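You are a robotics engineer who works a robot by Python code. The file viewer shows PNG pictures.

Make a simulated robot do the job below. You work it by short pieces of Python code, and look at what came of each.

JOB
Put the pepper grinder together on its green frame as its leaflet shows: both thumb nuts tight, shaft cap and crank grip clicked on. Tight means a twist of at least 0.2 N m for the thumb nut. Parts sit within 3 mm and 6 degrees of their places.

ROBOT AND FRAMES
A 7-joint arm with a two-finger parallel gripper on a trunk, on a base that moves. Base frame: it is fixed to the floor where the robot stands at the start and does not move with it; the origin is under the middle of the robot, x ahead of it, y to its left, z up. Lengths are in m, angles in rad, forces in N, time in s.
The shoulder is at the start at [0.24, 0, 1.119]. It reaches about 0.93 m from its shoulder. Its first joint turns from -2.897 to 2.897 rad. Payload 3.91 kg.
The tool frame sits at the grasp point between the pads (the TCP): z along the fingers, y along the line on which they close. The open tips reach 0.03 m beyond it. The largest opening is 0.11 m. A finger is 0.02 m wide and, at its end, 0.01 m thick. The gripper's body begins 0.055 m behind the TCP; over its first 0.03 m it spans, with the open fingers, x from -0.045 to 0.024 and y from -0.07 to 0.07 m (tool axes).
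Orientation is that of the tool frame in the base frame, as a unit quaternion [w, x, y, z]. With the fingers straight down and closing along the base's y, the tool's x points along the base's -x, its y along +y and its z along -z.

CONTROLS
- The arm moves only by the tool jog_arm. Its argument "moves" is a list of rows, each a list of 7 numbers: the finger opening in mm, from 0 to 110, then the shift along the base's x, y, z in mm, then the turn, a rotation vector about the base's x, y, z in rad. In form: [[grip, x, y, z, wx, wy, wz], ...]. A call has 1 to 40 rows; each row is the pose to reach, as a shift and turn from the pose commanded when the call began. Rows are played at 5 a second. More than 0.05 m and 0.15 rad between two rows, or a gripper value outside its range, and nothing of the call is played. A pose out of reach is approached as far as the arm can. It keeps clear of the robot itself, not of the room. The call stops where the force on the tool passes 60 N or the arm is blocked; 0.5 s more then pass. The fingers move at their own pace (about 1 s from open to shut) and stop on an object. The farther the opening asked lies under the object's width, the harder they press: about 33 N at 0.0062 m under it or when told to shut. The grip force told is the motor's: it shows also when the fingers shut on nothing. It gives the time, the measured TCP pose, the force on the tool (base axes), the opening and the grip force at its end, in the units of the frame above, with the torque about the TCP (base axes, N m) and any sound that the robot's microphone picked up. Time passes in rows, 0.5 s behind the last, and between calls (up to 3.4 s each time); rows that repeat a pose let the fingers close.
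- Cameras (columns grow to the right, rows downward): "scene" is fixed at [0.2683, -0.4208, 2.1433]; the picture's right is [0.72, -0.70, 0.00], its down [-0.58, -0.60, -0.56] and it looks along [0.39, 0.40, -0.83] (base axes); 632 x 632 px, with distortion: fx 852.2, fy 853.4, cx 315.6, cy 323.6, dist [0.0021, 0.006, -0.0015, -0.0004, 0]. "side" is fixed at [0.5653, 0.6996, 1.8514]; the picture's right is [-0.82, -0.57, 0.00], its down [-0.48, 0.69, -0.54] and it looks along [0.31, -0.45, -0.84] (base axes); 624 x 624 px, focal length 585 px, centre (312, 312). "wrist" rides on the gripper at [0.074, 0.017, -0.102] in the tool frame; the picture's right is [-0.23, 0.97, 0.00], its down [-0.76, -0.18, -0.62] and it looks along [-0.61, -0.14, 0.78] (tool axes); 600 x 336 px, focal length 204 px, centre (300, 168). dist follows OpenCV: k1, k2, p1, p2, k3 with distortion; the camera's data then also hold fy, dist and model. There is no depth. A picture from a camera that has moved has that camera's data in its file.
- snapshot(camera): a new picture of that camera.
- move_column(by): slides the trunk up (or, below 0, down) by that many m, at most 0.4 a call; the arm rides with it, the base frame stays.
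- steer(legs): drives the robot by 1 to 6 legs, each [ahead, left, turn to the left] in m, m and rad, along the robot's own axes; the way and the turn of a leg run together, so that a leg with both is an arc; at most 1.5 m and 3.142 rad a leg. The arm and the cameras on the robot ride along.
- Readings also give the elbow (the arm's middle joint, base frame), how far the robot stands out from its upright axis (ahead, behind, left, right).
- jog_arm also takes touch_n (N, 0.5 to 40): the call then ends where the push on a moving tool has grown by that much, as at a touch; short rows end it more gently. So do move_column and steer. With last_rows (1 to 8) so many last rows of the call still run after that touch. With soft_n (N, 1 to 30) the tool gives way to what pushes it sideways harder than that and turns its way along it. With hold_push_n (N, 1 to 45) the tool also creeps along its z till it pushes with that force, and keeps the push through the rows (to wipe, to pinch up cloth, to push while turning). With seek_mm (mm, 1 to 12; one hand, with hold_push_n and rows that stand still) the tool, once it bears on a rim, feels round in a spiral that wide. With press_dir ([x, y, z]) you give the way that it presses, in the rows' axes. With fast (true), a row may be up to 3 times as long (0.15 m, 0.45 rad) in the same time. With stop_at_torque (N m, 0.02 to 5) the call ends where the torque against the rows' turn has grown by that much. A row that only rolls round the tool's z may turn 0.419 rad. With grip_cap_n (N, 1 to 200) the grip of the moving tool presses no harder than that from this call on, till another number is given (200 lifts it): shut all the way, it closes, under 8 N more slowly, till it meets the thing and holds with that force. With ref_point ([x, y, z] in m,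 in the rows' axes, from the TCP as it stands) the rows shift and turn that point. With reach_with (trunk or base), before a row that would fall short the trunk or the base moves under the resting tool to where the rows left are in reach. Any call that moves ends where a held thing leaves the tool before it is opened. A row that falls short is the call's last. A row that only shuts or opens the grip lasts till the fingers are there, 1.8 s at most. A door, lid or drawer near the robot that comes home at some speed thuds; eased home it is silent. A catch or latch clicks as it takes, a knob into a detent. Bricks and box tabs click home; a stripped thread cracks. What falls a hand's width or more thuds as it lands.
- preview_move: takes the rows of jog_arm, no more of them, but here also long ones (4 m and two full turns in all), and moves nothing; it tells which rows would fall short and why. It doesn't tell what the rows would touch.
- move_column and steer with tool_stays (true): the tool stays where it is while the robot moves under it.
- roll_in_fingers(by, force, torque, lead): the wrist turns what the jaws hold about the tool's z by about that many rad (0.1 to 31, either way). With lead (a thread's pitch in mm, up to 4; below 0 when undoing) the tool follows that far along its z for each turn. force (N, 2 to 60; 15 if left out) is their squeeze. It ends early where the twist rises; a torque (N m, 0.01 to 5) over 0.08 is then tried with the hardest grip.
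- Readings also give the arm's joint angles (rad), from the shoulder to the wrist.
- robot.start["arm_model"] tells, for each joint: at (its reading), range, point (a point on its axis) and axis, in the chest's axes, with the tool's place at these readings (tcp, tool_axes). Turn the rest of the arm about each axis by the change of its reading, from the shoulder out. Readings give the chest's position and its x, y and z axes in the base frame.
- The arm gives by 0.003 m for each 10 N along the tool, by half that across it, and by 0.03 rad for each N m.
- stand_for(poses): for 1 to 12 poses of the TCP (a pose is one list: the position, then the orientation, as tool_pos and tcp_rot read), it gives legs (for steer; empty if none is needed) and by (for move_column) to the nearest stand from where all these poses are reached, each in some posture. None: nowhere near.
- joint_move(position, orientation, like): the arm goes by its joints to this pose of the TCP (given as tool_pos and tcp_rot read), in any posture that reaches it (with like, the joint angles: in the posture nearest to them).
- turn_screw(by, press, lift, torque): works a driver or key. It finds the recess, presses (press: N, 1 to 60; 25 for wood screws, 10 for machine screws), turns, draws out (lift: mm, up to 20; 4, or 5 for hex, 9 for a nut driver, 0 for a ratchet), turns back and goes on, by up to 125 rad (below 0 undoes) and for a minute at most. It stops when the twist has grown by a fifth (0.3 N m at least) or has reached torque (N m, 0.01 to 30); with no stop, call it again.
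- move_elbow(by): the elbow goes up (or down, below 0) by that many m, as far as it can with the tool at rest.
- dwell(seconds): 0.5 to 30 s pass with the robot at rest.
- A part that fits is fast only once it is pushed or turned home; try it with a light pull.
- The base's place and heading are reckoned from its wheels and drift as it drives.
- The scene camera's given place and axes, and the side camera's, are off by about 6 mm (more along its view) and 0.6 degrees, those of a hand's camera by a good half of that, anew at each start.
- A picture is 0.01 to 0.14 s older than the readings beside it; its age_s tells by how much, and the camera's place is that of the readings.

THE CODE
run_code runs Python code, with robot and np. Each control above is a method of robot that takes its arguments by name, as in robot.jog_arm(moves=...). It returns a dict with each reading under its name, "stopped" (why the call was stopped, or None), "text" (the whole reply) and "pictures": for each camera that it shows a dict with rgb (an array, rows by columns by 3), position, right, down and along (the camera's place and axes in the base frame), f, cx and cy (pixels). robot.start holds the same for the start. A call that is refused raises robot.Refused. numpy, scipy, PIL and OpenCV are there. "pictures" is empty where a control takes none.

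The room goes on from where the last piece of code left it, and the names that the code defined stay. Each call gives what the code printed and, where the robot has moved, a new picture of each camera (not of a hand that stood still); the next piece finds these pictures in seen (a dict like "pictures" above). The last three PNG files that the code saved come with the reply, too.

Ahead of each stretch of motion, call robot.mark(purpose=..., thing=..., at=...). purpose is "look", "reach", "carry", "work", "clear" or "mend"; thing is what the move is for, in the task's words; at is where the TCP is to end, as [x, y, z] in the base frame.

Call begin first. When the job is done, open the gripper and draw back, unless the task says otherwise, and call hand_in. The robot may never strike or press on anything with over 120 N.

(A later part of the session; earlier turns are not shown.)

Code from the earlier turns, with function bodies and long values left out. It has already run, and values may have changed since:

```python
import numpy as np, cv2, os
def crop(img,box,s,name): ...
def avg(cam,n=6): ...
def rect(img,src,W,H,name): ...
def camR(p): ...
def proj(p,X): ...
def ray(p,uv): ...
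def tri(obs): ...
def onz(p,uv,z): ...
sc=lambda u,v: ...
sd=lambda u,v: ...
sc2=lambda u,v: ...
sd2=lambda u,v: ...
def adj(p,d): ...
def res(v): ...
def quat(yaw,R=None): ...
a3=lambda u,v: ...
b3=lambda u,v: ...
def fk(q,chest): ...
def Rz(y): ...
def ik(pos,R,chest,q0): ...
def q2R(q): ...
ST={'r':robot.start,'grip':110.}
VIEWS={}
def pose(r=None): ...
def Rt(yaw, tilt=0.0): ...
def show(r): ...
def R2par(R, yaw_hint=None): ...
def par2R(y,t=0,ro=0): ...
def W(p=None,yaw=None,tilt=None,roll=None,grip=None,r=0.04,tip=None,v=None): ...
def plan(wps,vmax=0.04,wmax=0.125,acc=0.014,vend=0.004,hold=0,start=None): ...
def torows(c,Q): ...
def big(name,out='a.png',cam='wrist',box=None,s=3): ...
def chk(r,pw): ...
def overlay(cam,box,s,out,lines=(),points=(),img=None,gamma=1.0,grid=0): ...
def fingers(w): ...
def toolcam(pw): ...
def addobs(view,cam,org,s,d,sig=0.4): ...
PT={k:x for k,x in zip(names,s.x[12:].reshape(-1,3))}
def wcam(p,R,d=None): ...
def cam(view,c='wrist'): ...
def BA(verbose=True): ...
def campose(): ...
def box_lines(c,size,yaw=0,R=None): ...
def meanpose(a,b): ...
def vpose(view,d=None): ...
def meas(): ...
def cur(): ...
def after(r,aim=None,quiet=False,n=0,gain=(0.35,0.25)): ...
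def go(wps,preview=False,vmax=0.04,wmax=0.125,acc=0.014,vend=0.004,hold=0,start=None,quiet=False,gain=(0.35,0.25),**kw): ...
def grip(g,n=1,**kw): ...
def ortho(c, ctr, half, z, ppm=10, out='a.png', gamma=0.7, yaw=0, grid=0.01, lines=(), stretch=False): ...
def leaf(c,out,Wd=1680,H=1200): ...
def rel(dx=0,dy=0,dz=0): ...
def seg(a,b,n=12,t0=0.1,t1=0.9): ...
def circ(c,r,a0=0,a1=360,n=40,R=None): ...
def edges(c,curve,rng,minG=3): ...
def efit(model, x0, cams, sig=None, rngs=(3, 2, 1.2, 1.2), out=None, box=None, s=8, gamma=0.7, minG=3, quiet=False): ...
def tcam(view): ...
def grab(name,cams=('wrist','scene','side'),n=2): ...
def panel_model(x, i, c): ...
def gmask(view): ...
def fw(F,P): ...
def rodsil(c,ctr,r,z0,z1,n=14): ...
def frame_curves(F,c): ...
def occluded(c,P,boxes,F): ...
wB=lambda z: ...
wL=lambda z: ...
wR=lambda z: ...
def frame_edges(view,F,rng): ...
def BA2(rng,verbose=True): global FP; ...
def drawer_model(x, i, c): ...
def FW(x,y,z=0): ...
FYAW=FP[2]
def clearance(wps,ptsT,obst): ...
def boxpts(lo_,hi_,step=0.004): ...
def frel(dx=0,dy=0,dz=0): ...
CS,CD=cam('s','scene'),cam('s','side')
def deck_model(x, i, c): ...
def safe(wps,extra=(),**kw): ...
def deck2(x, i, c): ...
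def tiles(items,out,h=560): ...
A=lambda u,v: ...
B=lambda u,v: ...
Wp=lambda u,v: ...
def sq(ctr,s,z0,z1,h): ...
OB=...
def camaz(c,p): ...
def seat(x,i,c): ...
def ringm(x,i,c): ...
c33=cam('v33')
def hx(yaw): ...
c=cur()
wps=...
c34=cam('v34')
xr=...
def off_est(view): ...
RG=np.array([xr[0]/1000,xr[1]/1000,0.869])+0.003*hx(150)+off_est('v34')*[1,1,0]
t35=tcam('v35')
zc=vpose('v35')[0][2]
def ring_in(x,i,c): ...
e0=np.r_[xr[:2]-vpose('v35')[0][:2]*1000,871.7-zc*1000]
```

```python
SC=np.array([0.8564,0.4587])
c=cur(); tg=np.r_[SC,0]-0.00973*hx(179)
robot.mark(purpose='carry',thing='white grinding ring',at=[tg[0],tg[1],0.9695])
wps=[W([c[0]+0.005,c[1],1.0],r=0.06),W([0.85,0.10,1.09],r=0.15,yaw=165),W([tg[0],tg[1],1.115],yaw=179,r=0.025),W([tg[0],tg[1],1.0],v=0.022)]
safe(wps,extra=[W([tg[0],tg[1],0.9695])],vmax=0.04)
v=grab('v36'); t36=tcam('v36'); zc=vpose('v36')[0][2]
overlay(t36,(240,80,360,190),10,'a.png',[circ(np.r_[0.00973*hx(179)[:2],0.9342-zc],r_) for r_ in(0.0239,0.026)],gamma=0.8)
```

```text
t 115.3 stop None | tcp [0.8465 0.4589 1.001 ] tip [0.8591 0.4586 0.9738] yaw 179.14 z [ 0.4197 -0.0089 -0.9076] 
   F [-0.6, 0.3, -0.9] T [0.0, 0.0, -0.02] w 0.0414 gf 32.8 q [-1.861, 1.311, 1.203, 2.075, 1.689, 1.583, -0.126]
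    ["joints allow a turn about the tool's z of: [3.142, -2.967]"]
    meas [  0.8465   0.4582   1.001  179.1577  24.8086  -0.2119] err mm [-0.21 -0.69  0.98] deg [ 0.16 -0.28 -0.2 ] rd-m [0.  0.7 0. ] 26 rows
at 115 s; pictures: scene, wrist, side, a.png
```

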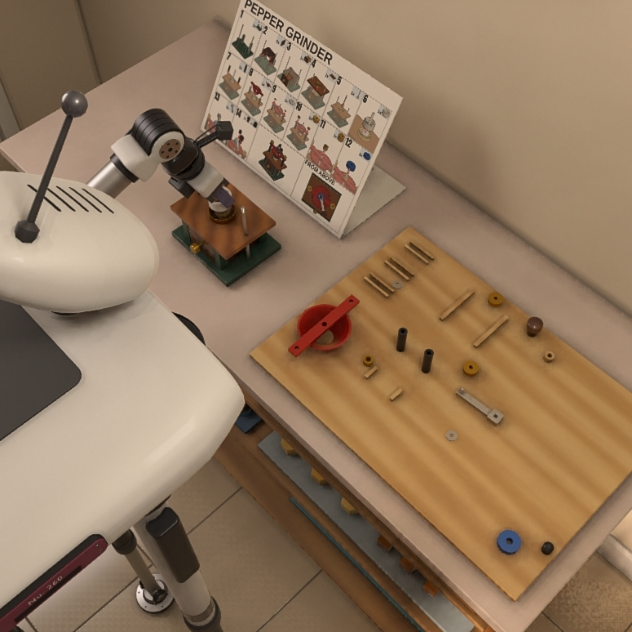

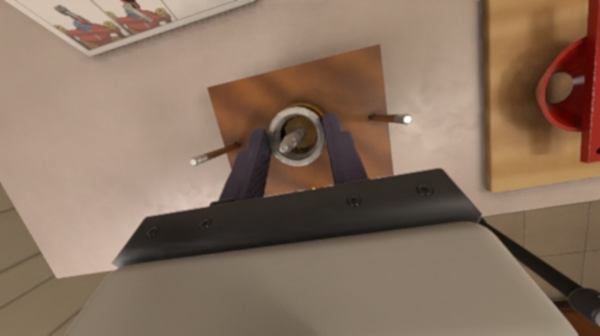

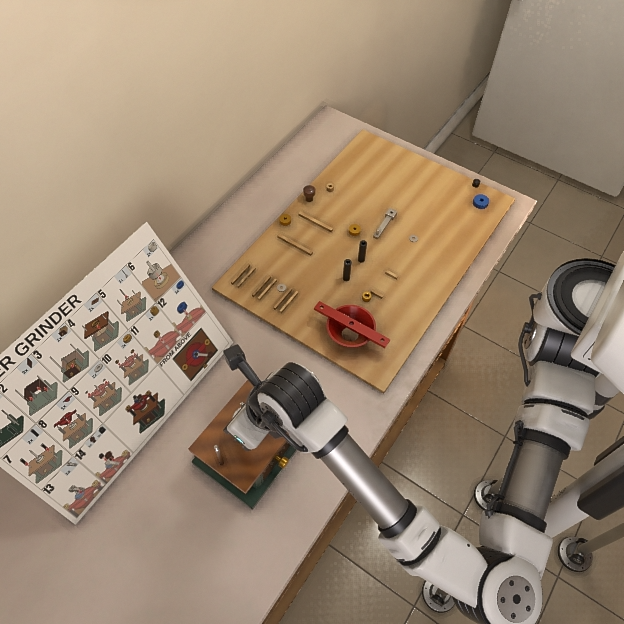

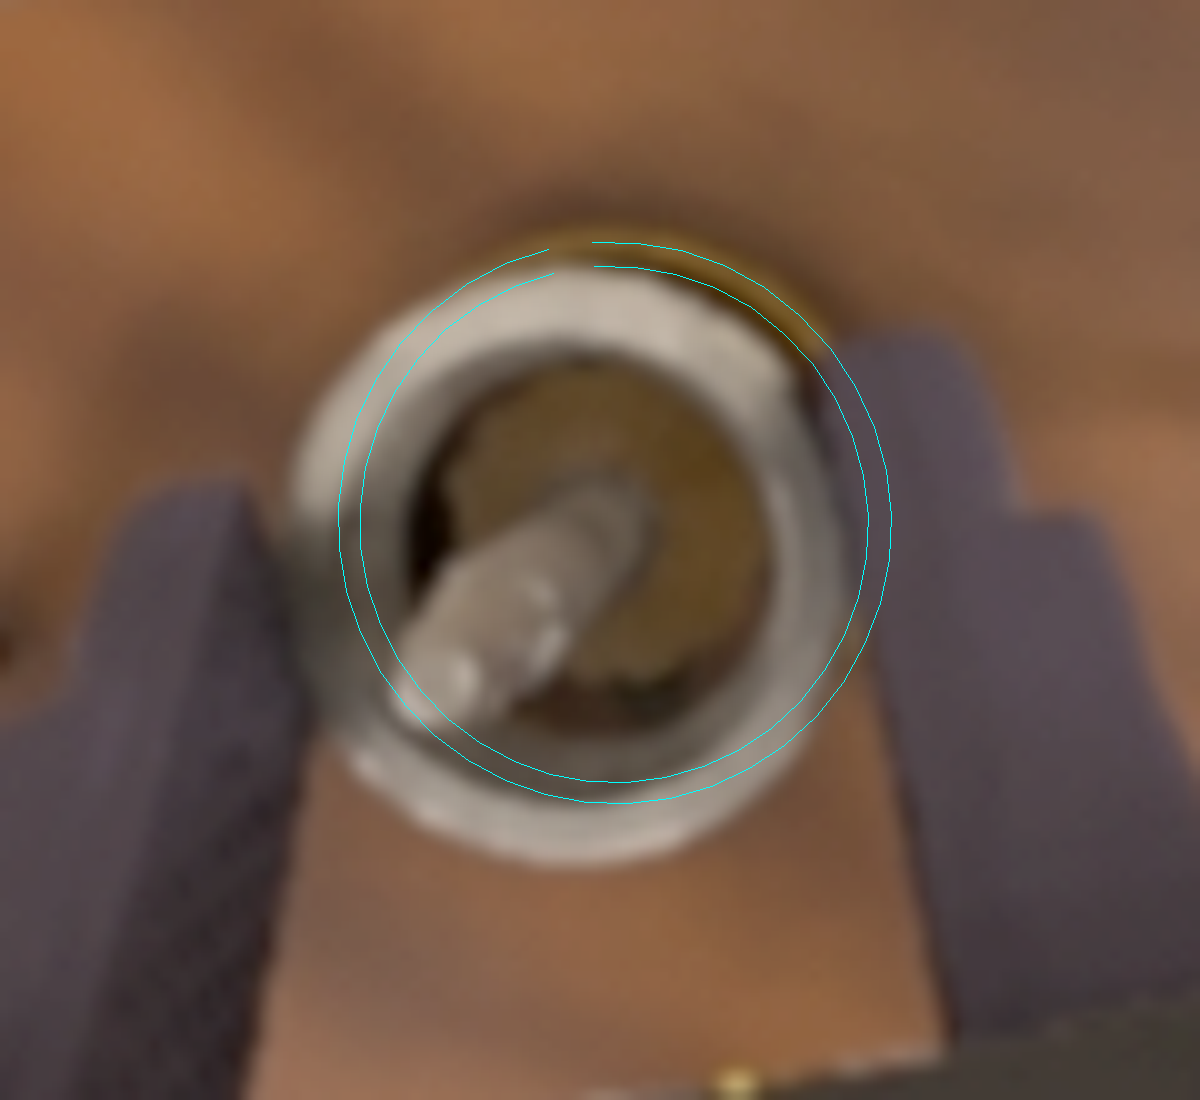

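```python
def deck3(x,i,c):
    R=Rz(np.radians(x[3])); o=x[:3]/1000; P=lambda a,b,z=0:o+R@np.array([a,b,z])/1000; l,w=x[4]/2,x[5]/2
    return [seg(P(w,-l),P(w,l),24),seg(P(10,l),P(w,l),10),seg(P(10,-l),P(w,-l),10),seg(P(-w,-l),P(-8,-l),8),circ(P(0,0,11.7),0.026,-45,5,10)]
xs=efit(deck3,[10.5,0,(0.9225-zc)*1000,FYAW,164.4,120.3],[t36],[2,2,.7,.5,.3,.3],rngs=(2.5,1.2,1),out='a.png',s=6)
xh2=efit(ring_in,[9.7,-0.17,-24.7,21.5,17.2],[t36],[2,2,.1,.3,.5],rngs=(2,1.2,1))
print(xs[:2]-xh2[:2], ST['r']['elbow'])
```

```text
fit [ 10.8329   0.2231 -78.1187  -1.051  164.5151 119.6216] +- [0.1109 0.0764 0.444  0.0697 0.3408 0.2769] rms px 0.13
fit [  9.7479  -0.2232 -24.6983  21.673   17.1202] +- [0.0407 0.0872 0.1    0.0583 0.0481] rms px 0.34
[1.085  0.4463] [0.4327, 0.4762, 1.0355]
at 115 s; pictures: a.png
```

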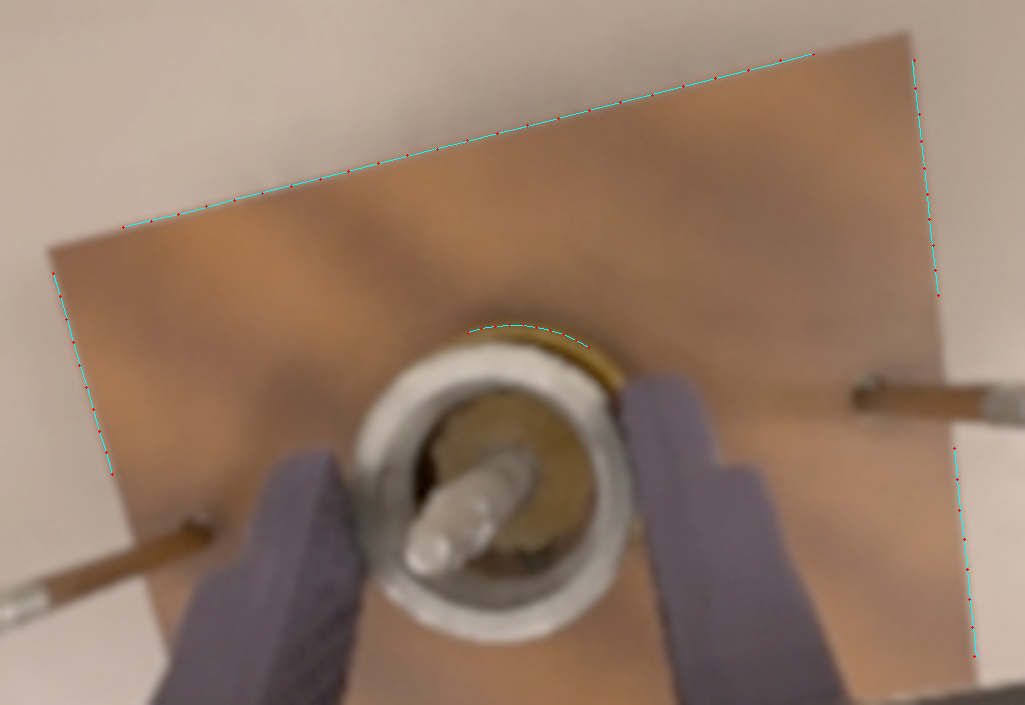

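```python
go([W(rel(1.0,0.45,-3),r=0.002),W(rel(1.0,0.45,-35))],vmax=0.004,vend=0.002,touch_n=4)
v=grab('v37'); print(ST['r']['elbow'])
tiles([(cam('v37','scene'),FW(0,0,0.95),22),(cam('v37','wrist'),FW(0,0,0.945),60)],'b.png',800)
```

```text
t 117.7 stop stopped in row 9: the force on the tool changed by as much as was asked; the commanded pose now lies on the row's line, as far along as the tool got | tcp [0.8465 0.4587 0.9704] tip [0.8591 0.4585 0.9432] yaw 179.17 z [ 0.4197 -0.0069 -0.9076] 
   F [-1.2, 0.0, 0.0] T [-0.01, -0.01, 0.0] w 0.0414 gf 33.4 q [-1.878, 1.25, 1.26, 2.091, 1.761, 1.56, -0.108]
    ["joints allow a turn about the tool's z of: [3.142, -2.967]", "stopped in row 9: the force on the tool changed by as much as was asked; the commanded pose now lies on the row's line, as far along as the tool got"]
    meas [  0.8472   0.4583   0.9705 179.0813  24.8524  -0.0569] err mm [-0.43 -0.76  5.15] deg [ 0.04 -0.17  0.01] rd-m [-0.7  0.4 -0.1] 9 rows
[0.4311, 0.467, 1.0124]
(199, 182, 243, 226) 18
(236, 78, 356, 198) 6
at 118 s; pictures: scene, wrist, side, b.png
```

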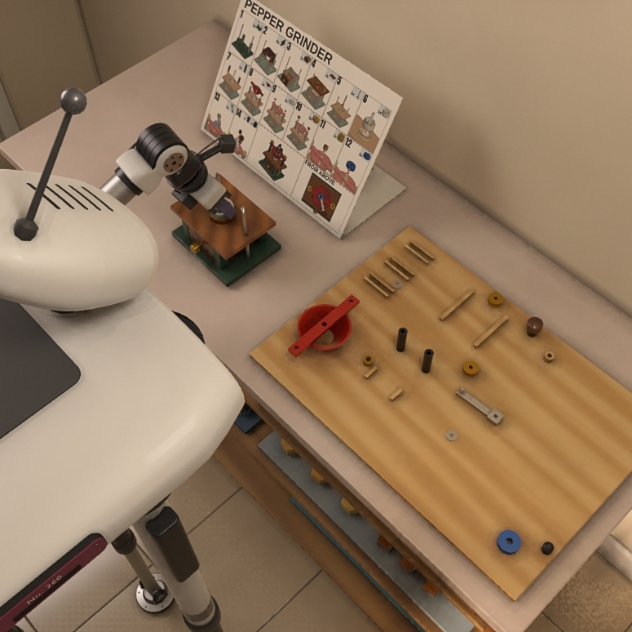

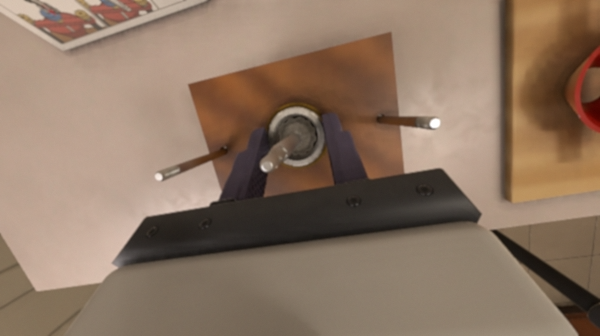

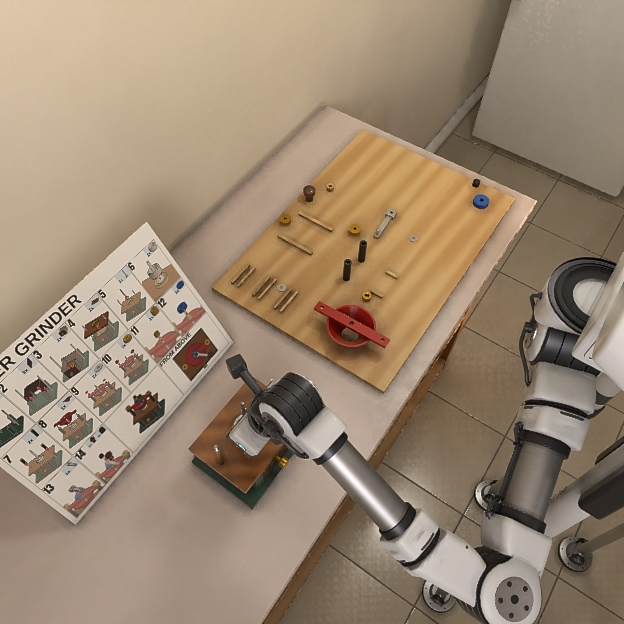

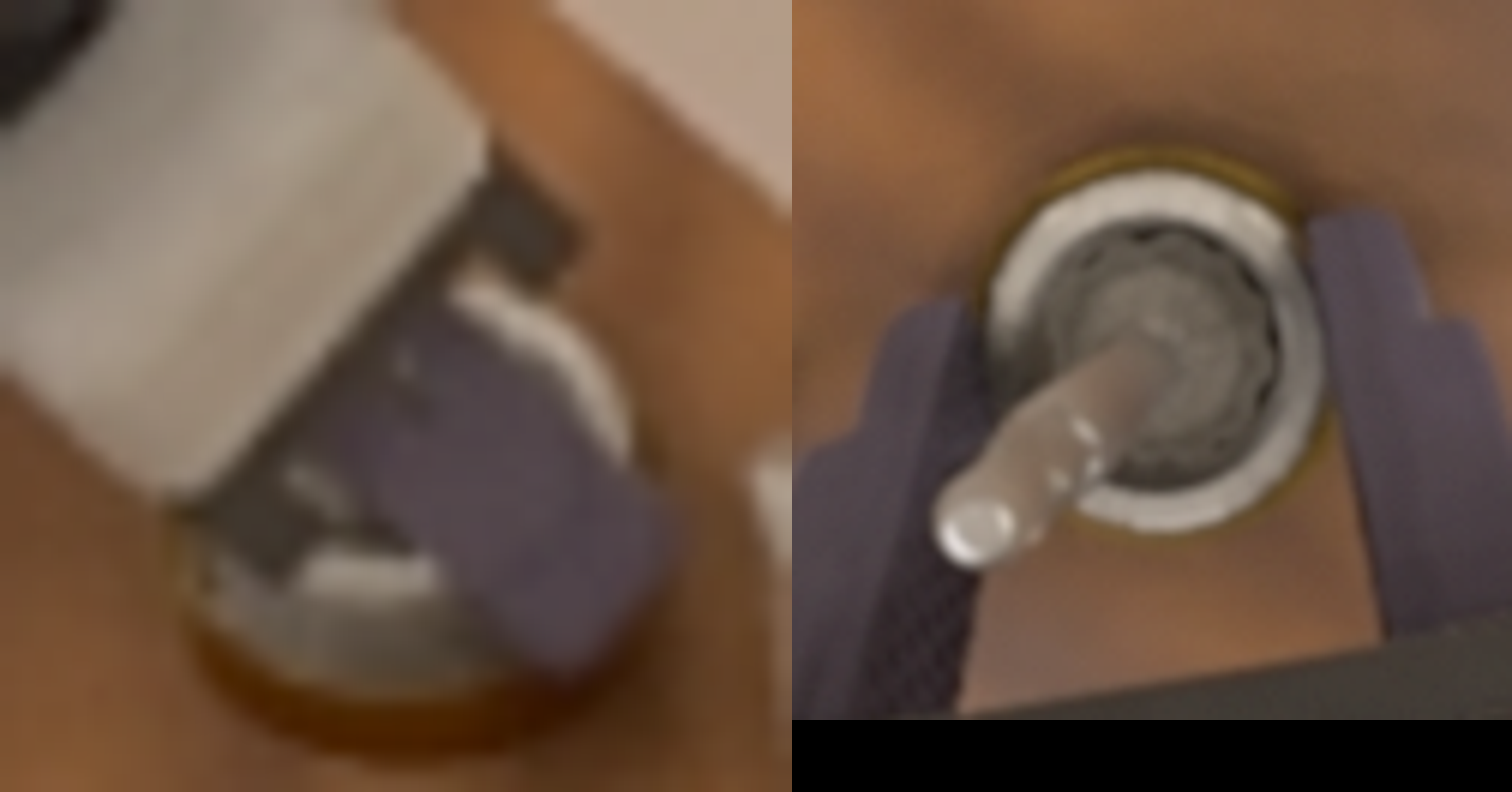

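```python
robot.mark(purpose='clear',thing='white grinding ring',at=[0.84,0.458,1.09])
grip(54)
v=grab('v38',n=6); c38=cam('v38')
overlay(c38,(250,120,310,185),18,'a.png',gamma=0.9)
top=onz(c38,(236+(975-792)/6,78+532/6),1.0317); print(top)
ortho(c38,top,0.01,1.0225,50,'b.png',grid=0.001,gamma=1,stretch=99.5)
ortho(c38,top,0.01,1.011,50,'c.png',grid=0.001,gamma=1,stretch=99.5)
```

```text
t 118.5 stop None | tcp [0.8466 0.4586 0.9704] tip [0.8592 0.4584 0.9432] yaw 179.17 z [ 0.4197 -0.0069 -0.9076] 
   F [0.3, 0.0, 0.9] T [-0.05, 0.04, 0.02] w 0.0543 gf 0.1 q [-1.878, 1.25, 1.26, 2.091, 1.761, 1.56, -0.108]
    ['mean force: [0.21, 0.55, 0.41]', "joints allow a turn about the tool's z of: [3.142, -2.967]"]
    meas [  0.8472   0.4583   0.9705 179.0794  24.8529  -0.0641] err mm [ 0.05 -0.06 -0.  ] deg [-0.    0.   -0.01] rd-m [-0.6  0.3 -0.1] 0 rows
[0.8564 0.4588 1.0317]
at 119 s; pictures: scene, wrist, side, a.png, b.png, c.png
```

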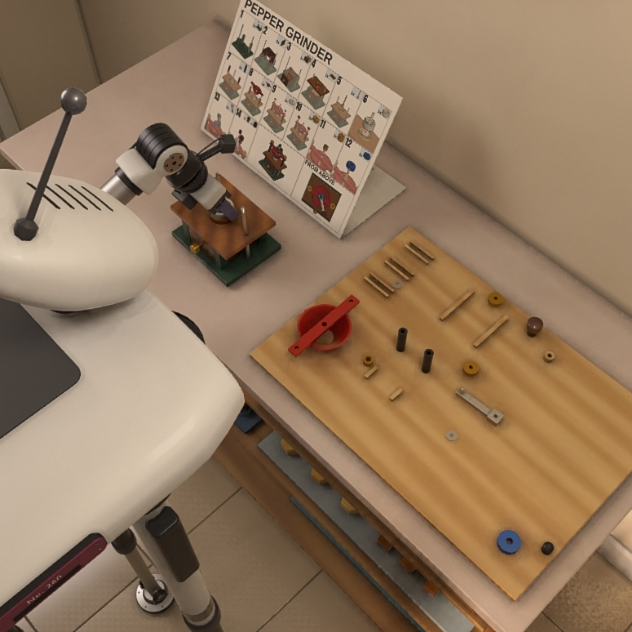

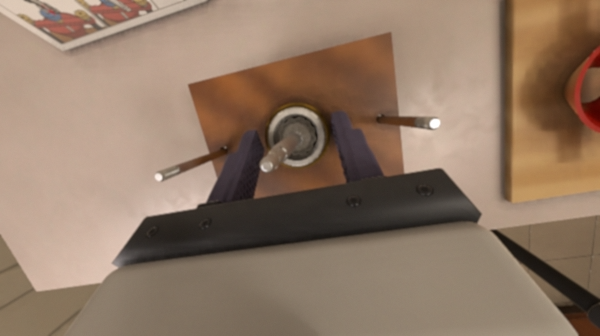

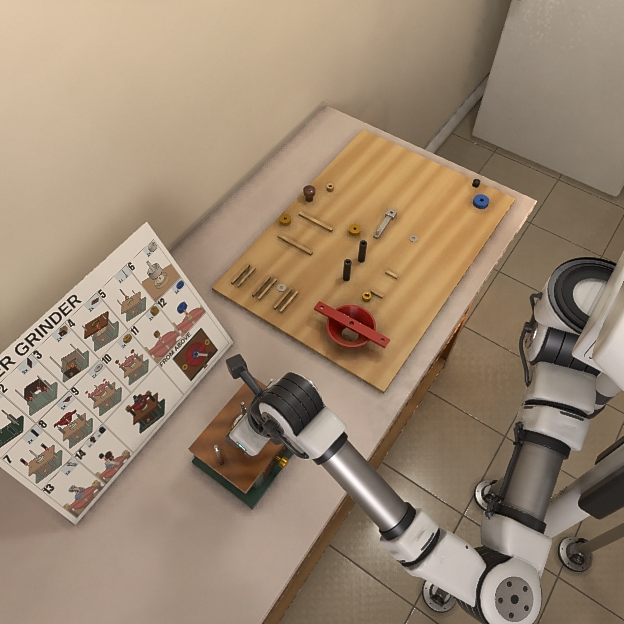

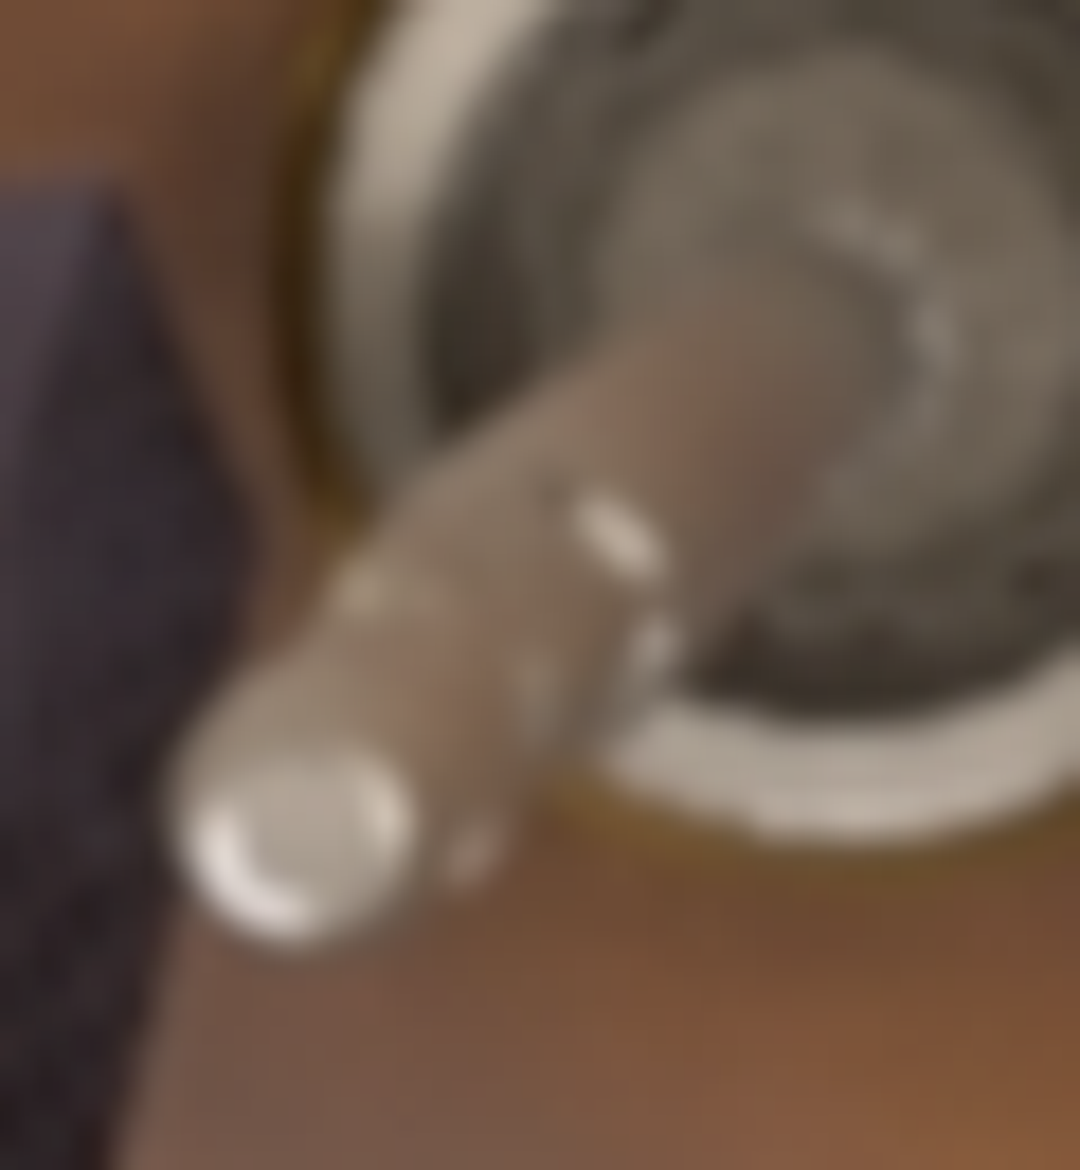

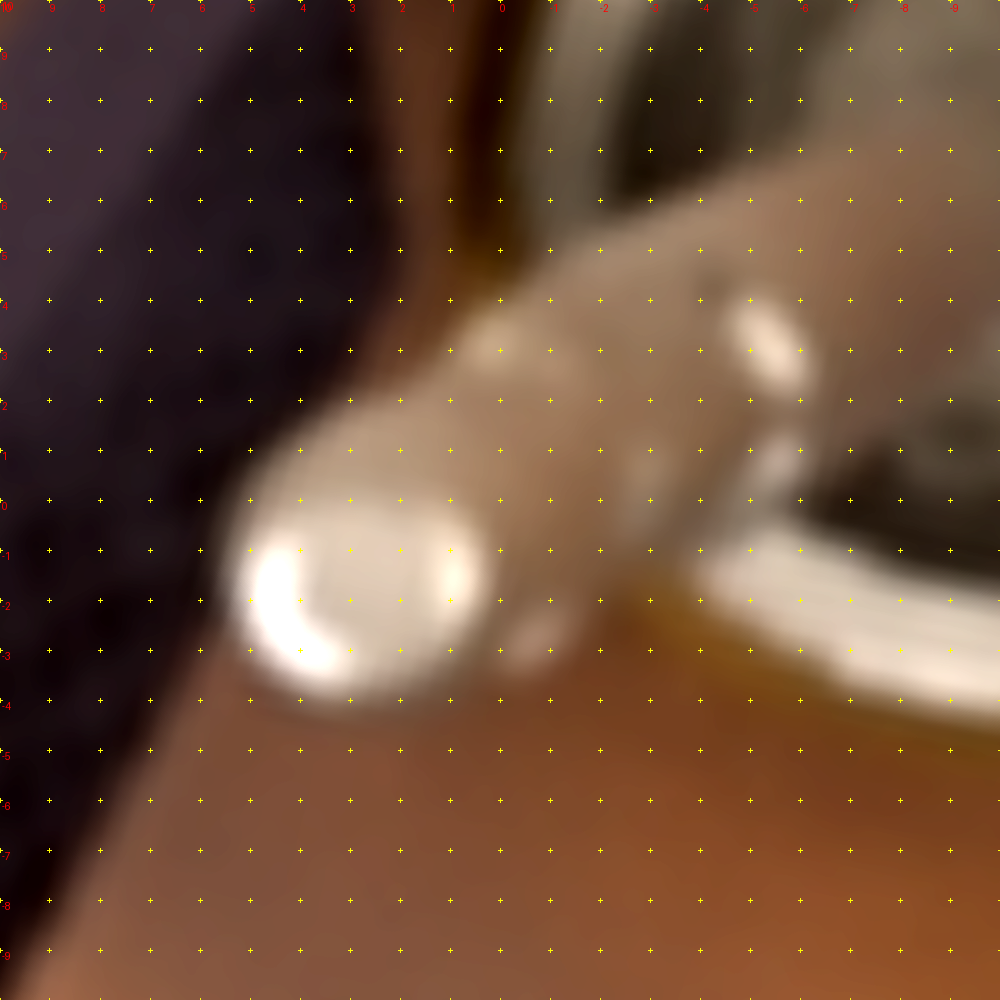

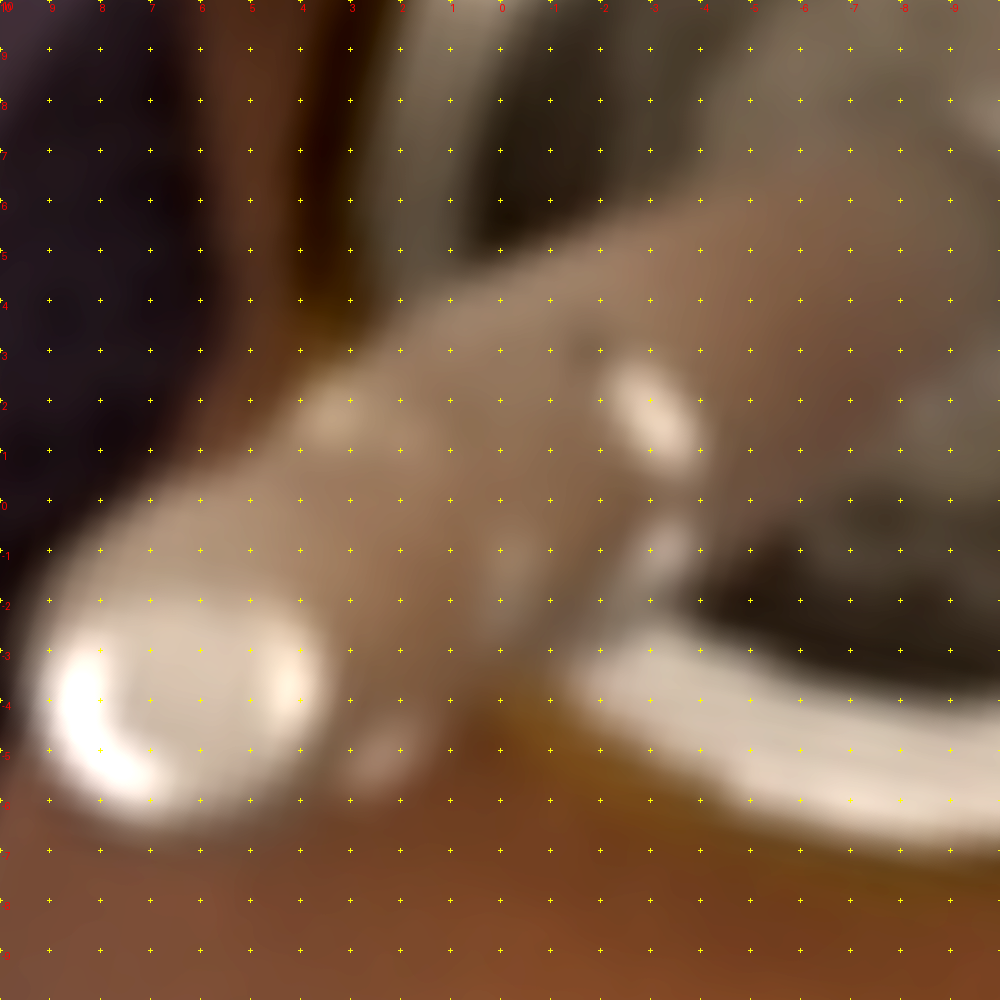

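```python
p38=vpose('v38')[0]
def deck4(x,i,c):
    R=Rz(np.radians(x[3])); o=x[:3]/1000; P=lambda a,b,z=0:o+R@np.array([a,b,z])/1000; l,w=x[4]/2,x[5]/2
    return [seg(P(w,-l),P(w,l),24),seg(P(10,l),P(w,l),10),seg(P(10,-l),P(w,-l),10),seg(P(-w,-l),P(-8,-l),8),seg(P(-w,l),P(-12,l),8)]
xs=efit(deck4,[856.6,458.7,922.9,FYAW,164.4,120.1],[c38],[2,2,.7,.5,.2,.2],rngs=(2.5,1.2,1))
for sy in (1,-1):
    o=FW(0,sy*68.1,1.0012)
    x=efit(lambda x,i,c:[circ(x[:3]/1000,x[3]/1000,n=20)]+rodsil(c,x[:3]/1000,x[4]/1000,0.94,0.985),[*(o*1000),2.3,2.9],[c38],[1.5,1.5,1.5,.5,.3],rngs=(2,1.2,1))
c=cur()
safe([W([c[0]-0.004,c[1],1.07],r=0.02),W([0.84,0.425,1.10],tilt=15,grip=40)],vmax=0.03,vend=0.008)
print(ST['r']['elbow'])
```

```text
fit [856.382  459.1379 922.6161  -0.9895 164.3789 120.0989] +- [0.1278 0.0595 0.2344 0.0553 0.1977 0.1998] rms px 0.08
fit [ 856.7465  526.3572 1001.0474    2.0587    2.6466] +- [0.1441 1.0228 1.1078 0.0546 0.0543] rms px 0.14
fit [ 854.3951  390.5029 1001.003     2.1198    2.7342] +- [0.2075 0.6884 1.3642 0.0458 0.057 ] rms px 0.14
t 120.4 stop None | tcp [0.8406 0.4252 1.1003] tip [0.8485 0.4251 1.0714] yaw 179.30 z [ 0.2636 -0.0036 -0.9646] 
   F [0.4, -0.5, 0.9] T [-0.02, -0.02, 0.02] w 0.04 gf 0.0 q [-1.768, 1.62, 1.105, 1.995, 1.393, 1.712, -0.26]
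    ["joints allow a turn about the tool's z of: [3.142, -2.793]"]
    meas [  0.8406   0.4253   1.1005 179.2609  15.3069   0.039 ] err mm [0.56 0.34 0.49] deg [0.18 0.31 0.1 ] rd-m [ 0.  -0.1 -0.2] 7 rows
[0.463, 0.4884, 1.1488]
at 120 s; pictures: scene, wrist, side
```

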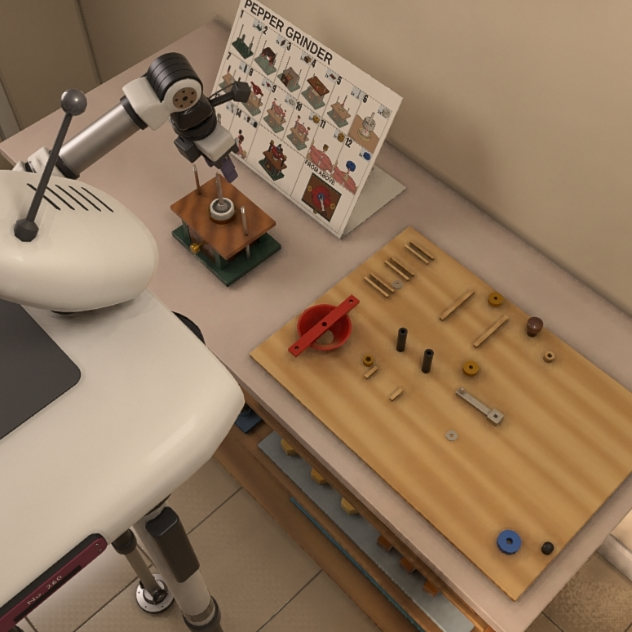

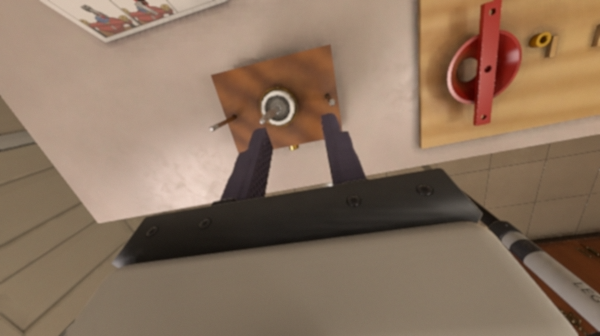

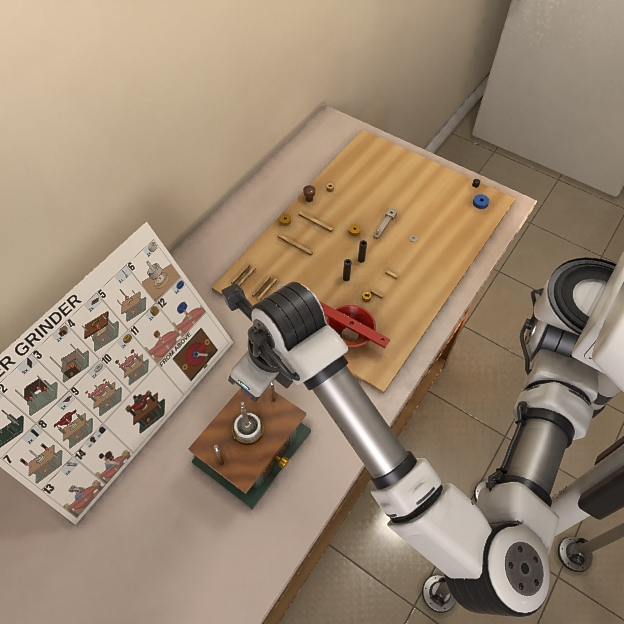

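```python
DECK=np.array([0.8564,0.4590]); RODL=DECK+np.array([0.37,67.35])/1000; RODR=DECK+np.array([-2.0,-68.7])/1000
sp=PT['sp1']
robot.mark(purpose='reach',thing='first spacer',at=[sp[0],sp[1],0.917])
wps=[W([0.88,0.22,1.08],r=0.1,tilt=5,grip=32),W([sp[0],sp[1],1.01],yaw=179,tilt=0,roll=0,grip=28,r=0.04),W([sp[0],sp[1],0.917],v=0.022)]
safe(wps,vmax=0.042); print(ST['r']['elbow'])
v=grab('v39'); t39=tcam('v39'); zc=vpose('v39')[0][2]
def tube(x,i,c):
    o=x[:3]/1000; return [circ(o,x[3]/1000,n=30),circ(o,x[4]/1000,n=24)]+rodsil(c,o,x[3]/1000,o[2]-0.053,o[2]-0.01)
xs=efit(tube,[0,0,(0.9067-zc)*1000,7,3.6],[t39],[2,2,.5,1,.7],rngs=(3,2,1.2,1),out='a.png',s=12)
```

```text
t 124.0 stop None | tcp [0.9186 0.0557 0.9173] tip [0.9186 0.0556 0.8873] yaw 179.31 z [-0.    -0.002 -1.   ] 
   F [0.1, 0.8, 0.0] T [0.0, 0.0, 0.02] w 0.0286 gf 0.0 q [-0.867, 1.686, 1.634, 2.087, 1.501, 1.457, -1.199]
    ["joints allow a turn about the tool's z of: [4.189, -1.92]"]
    meas [  0.9184   0.0566   0.9166 179.2133  -0.0007  -0.1418] err mm [ 0.26  1.07 -0.37] deg [ 0.21 -0.   -0.14] rd-m [ 0.2 -0.9  0.7] 15 rows
[0.759, 0.3793, 1.1556]
fit [-0.0343 -1.0891 -9.9306  7.4618  3.3492] +- [0.32   0.0955 0.4936 0.051  0.0905] rms px 0.26
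at 124 s; pictures: scene, wrist, side, a.png
```

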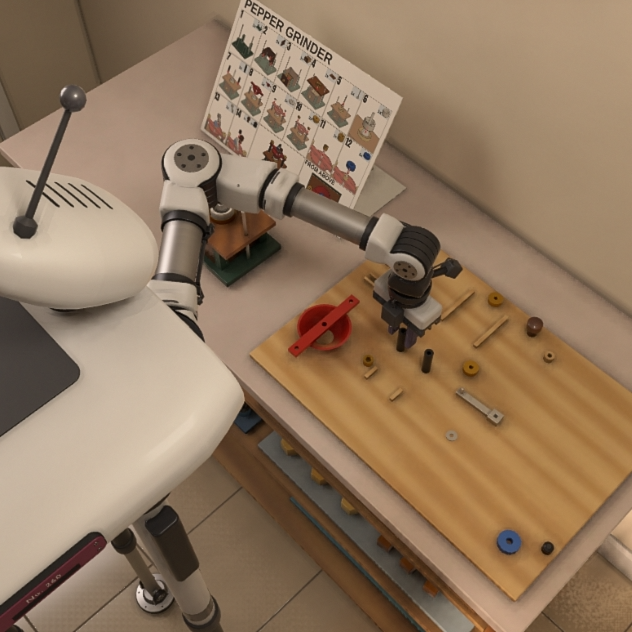

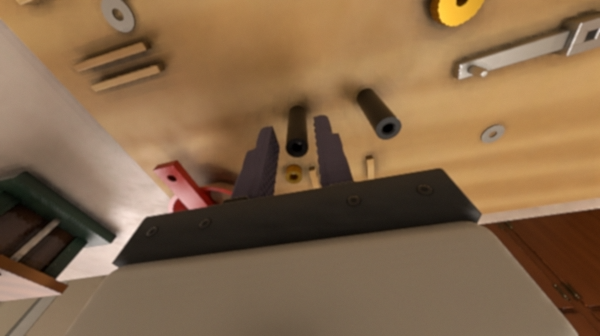

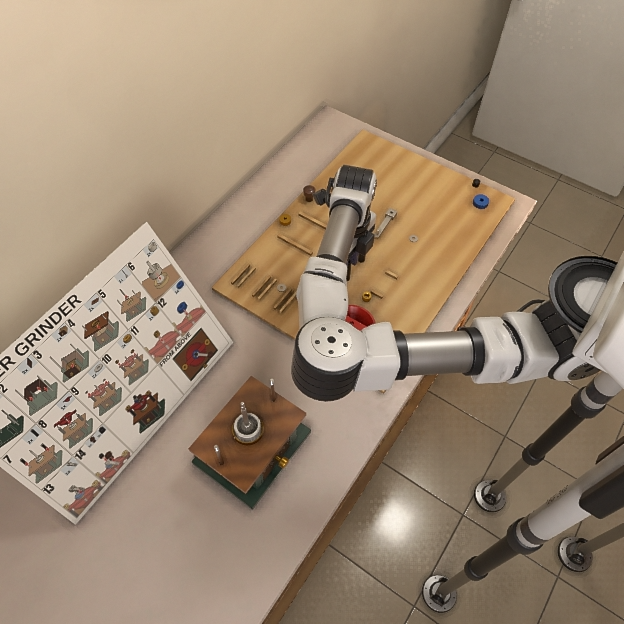

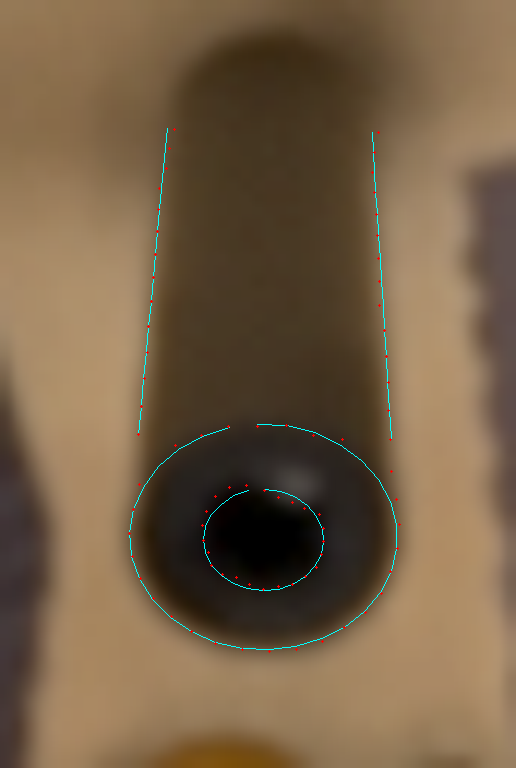

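```python
go([W(rel(0,-1.1,0),grip=20)],vmax=0.005,quiet=True)
grip(0)
v=grab('v40'); t40=tcam('v40'); zc=vpose('v40')[0][2]
def tube2(x,i,c):
    o=x[:3]/1000; a=camaz(c,o)
    return [circ(o,x[3]/1000,a+140,a+220,10),circ(o-[0,0,x[4]/1000],x[3]/1000,a-60,a+60,14)]+rodsil(c,o,x[3]/1000,o[2]-0.054,o[2]-0.04,6)
xs=efit(tube2,[0,0,(0.9067-zc)*1000,7.45,57.2],[t40],[2,2,.5,.2,.5],rngs=(2,1.2,1),out='a.png',s=12)
SPZ=zc
c=cur(); tg=np.r_[RODL-xs[:2]/1000,1.0012+(zc-0.8495)+0.006]
robot.mark(purpose='carry',thing='first spacer',at=[tg[0],tg[1],0.990])
wps=[W([c[0],c[1],1.02],r=0.06),W([0.90,0.30,1.125],r=0.1),W([tg[0],tg[1],1.125],r=0.03),W(tg,v=0.02)]
OB['shaft']=([0.852,0.454,0.9],[0.861,0.463,1.032]); clearance(wps,boxpts([-0.01,-0.025,0.0],[0.01,0.025,0.033]).tolist()+boxpts([-0.008,-0.008,0.0],[0.008,0.008,0.068]).tolist(),OB)
safe(wps,vmax=0.04)
v=grab('v41'); t41=tcam('v41')
overlay(t41,(220,30,440,160),7,'b.png',gamma=0.8)
```

```text
t 125.5 stop None | tcp [0.9185 0.0553 0.9166] tip [0.9186 0.0552 0.8866] yaw 179.31 z [ 0.002 -0.002 -1.   ] 
   F [0.2, -0.1, -0.1] T [0.03, -0.01, 0.03] w 0.0149 gf 32.7 q [-0.864, 1.686, 1.634, 2.086, 1.501, 1.457, -1.203]
    ['mean force: [-0.02, -0.21, -0.09]', "joints allow a turn about the tool's z of: [4.189, -1.92]"]
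    meas [  0.9185   0.0545   0.9167 179.2077   0.0825  -0.1022] err mm [ 0.14 -0.15 -0.14] deg [ 0.12  0.06 -0.05] rd-m [ 0.   0.8 -0.1] 0 rows
fit [ -0.0355  -0.4119 -10.0428   7.3891  55.3445] +- [0.3465 0.1243 0.5117 0.0869 0.6295] rms px 0.20
{'rodR': np.float64(57.9), 'rodL': np.float64(5.4), 'deck': np.float64(72.3), 'hopper': np.float64(40.3), 'spacers': np.float64(0.0), 'grip': np.float64(195.4), 'shaft': np.float64(25.0)}
t 129.7 stop None | tcp [0.8553 0.5276 1.0738] tip [0.8553 0.5275 1.0438] yaw 179.31 z [-0.    -0.002 -1.   ] 
   F [0.1, -1.1, -1.0] T [0.0, 0.01, -0.03] w 0.0149 gf 33.0 q [-1.663, 1.829, 1.407, 1.578, 1.306, 1.726, 0.056]
    ["joints allow a turn about the tool's z of: [2.967, -1.745]"]
    meas [  0.8566   0.527    1.0741 179.2402   0.0134  -0.121 ] err mm [-0.25  0.26 -0.24] deg [ 0.12 -0.02 -0.06] rd-m [-1.3  0.6 -0.3] 19 rows
at 130 s; pictures: scene, wrist, side, a.png, b.png
```

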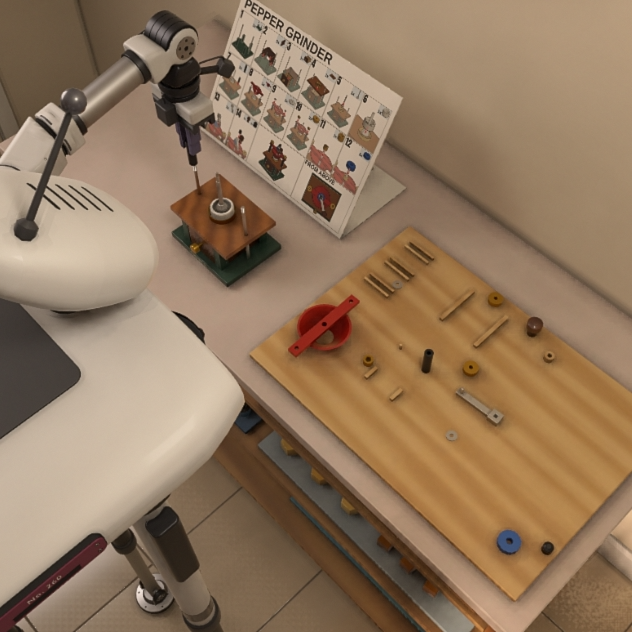

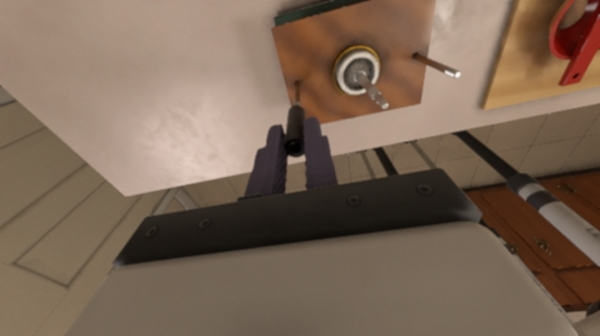

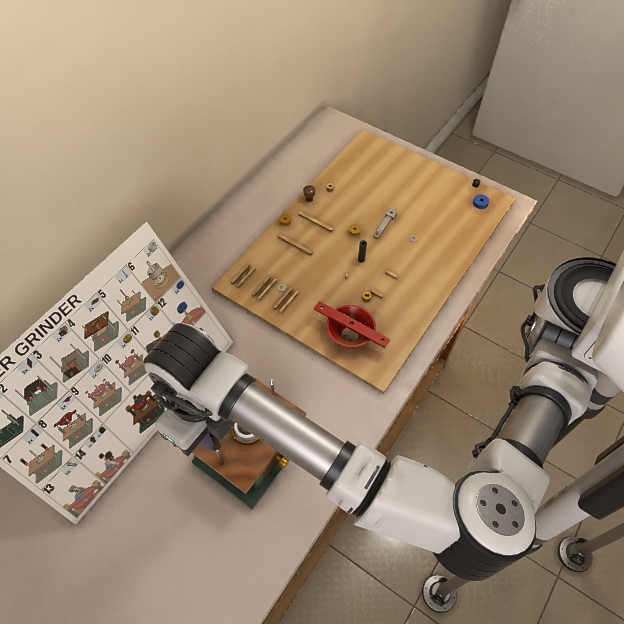

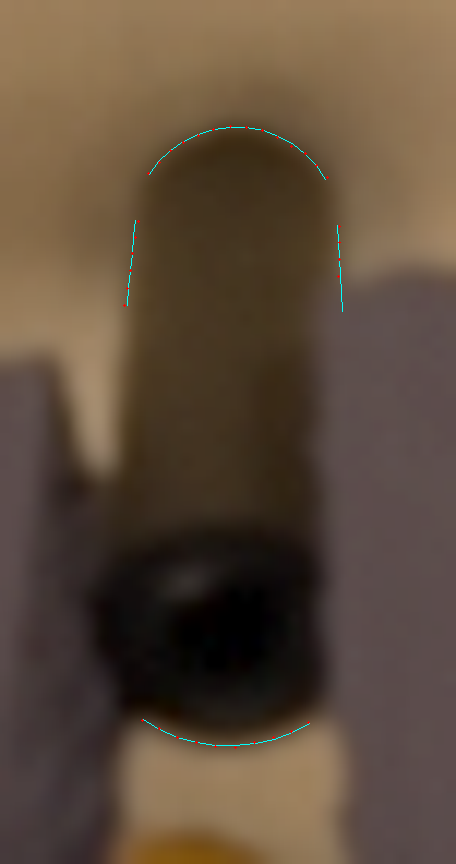

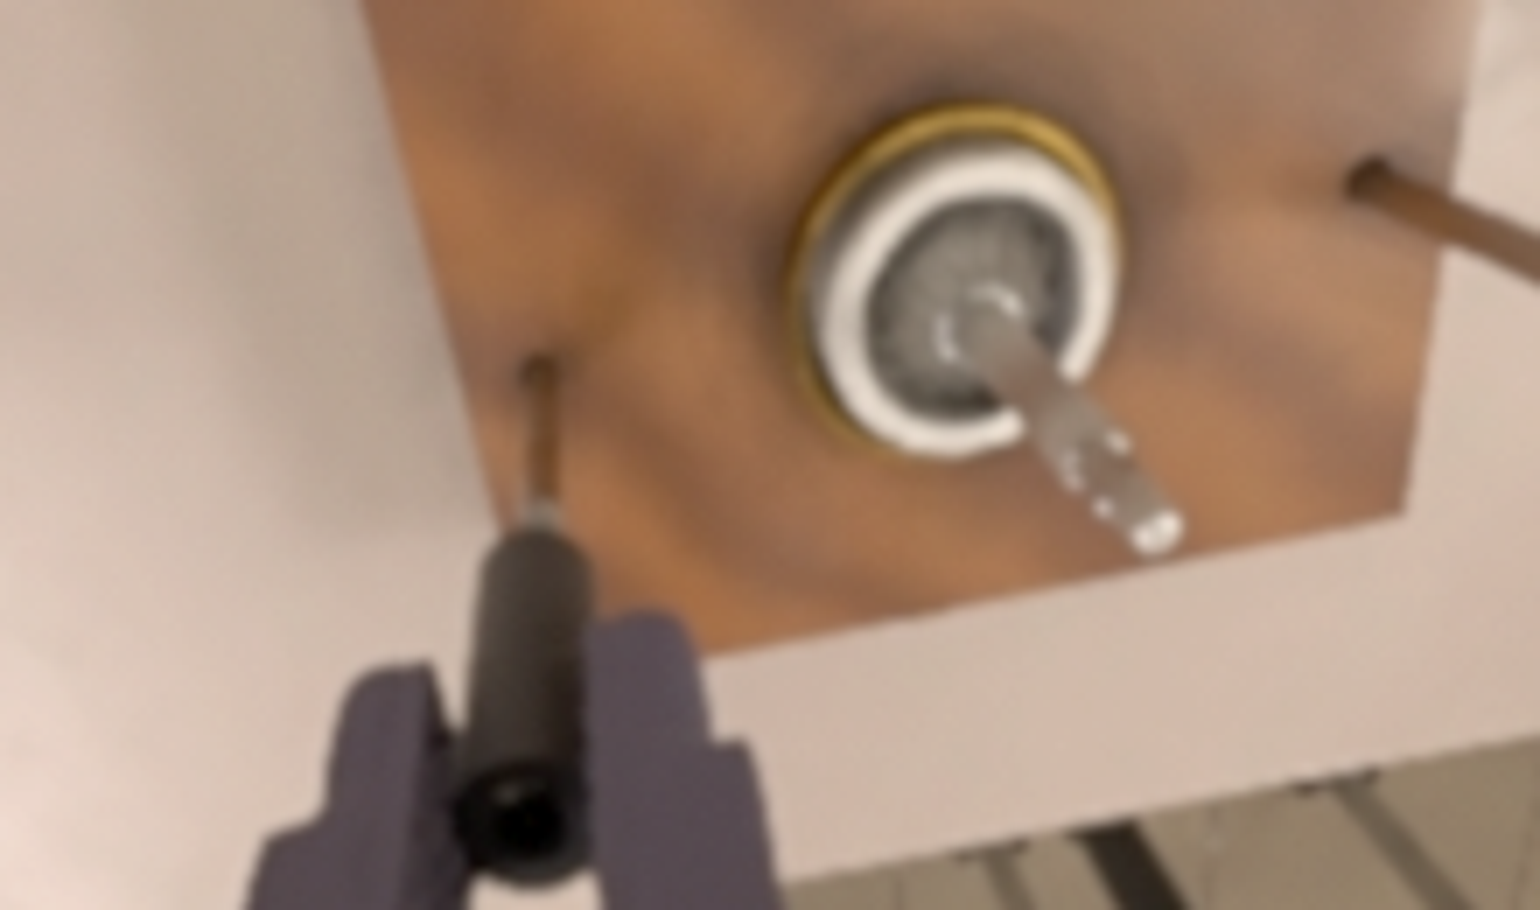

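```python
def locate(view,out=None,extra_mask=None,skip=()):
    t=tcam(view); p=vpose(view)[0]; m=gmask(view)
    if extra_mask is not None: m=m|extra_mask
    x0=np.r_[(np.r_[DECK,0.9227]-p)*1000,-0.99]
    def allc(x):
        R=Rz(np.radians(x[3])); o=x[:3]/1000; P=lambda a,b,z=0:o+R@np.array([a,b,z])/1000; l,w=82.2,60.05
        return [seg(P(w,-l),P(w,l),40,.03,.97),seg(P(-w,l),P(w,l),30,.03,.97),seg(P(-w,-l),P(-w,l),40,.03,.97),seg(P(-w,-l),P(w,-l),30,.03,.97)]
    keep=[]
    cl=(t['position']-x0[:3]/1000)*1000
    for j,cv in enumerate(allc(x0)):
        uv=proj(t,cv); ins=(uv[:,0]>3)&(uv[:,0]<597)&(uv[:,1]>3)&(uv[:,1]<333); u=np.clip(uv,0,[599,335]).astype(int)
        k=ins&~m[u[:,1],u[:,0]]
        if j in skip or [cl[0]>62,cl[1]>84,cl[0]<-62,cl[1]<-84][j]: k[:]=False
        keep.append(k)
    x=efit(lambda x,i,c:[cv[k] for cv,k in zip(allc(x),keep) if k.sum()>3],x0,[t],[2,2,.7,.3],rngs=(2.5,1.5,1),out=out,s=5,minG=6)
    return x
def rods_from(x):
    R=Rz(np.radians(x[3]+0.99))[:2,:2]; return x[:2]+R@((RODL-DECK)*1000), x[:2]+R@((RODR-DECK)*1000)
xd=locate('v41','a.png'); rl,rr=rods_from(xd); print('rodL',rl)
xs2=efit(tube2,[0,-0.4,-10,7.4,56.5],[t41],[2,2,.1,.2,.3],rngs=(2,1.2,1))
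zr=(1.0012-0.9227)*1000+xd[2]
xr_=efit(lambda x,i,c:rodsil(c,np.r_[x[:2],0]/1000,0.0028,xd[2]/1000+0.01,xd[2]/1000+0.06),rl,[t41],[0.3,0.3],rngs=(1.5,1))
print('shift',rl-xs2[:2],'gap',-67.2-zr)
```

```text
fit [  -0.9245  -68.4161 -152.7674   -1.0984] +- [0.1484 0.0696 0.19   0.0926] rms px 0.15
rodL [-0.4271 -1.0669]
fit [ -0.1105  -0.1869 -10.0053   7.2033  56.4215] +- [0.1028 0.0854 0.1001 0.0652 0.295 ] rms px 0.13
fit [-0.518  -0.8021] +- [0.3428 0.1823] rms px 0.44
shift [-0.3166 -0.88  ] gap 7.067407251738729
at 130 s; pictures: a.png
```

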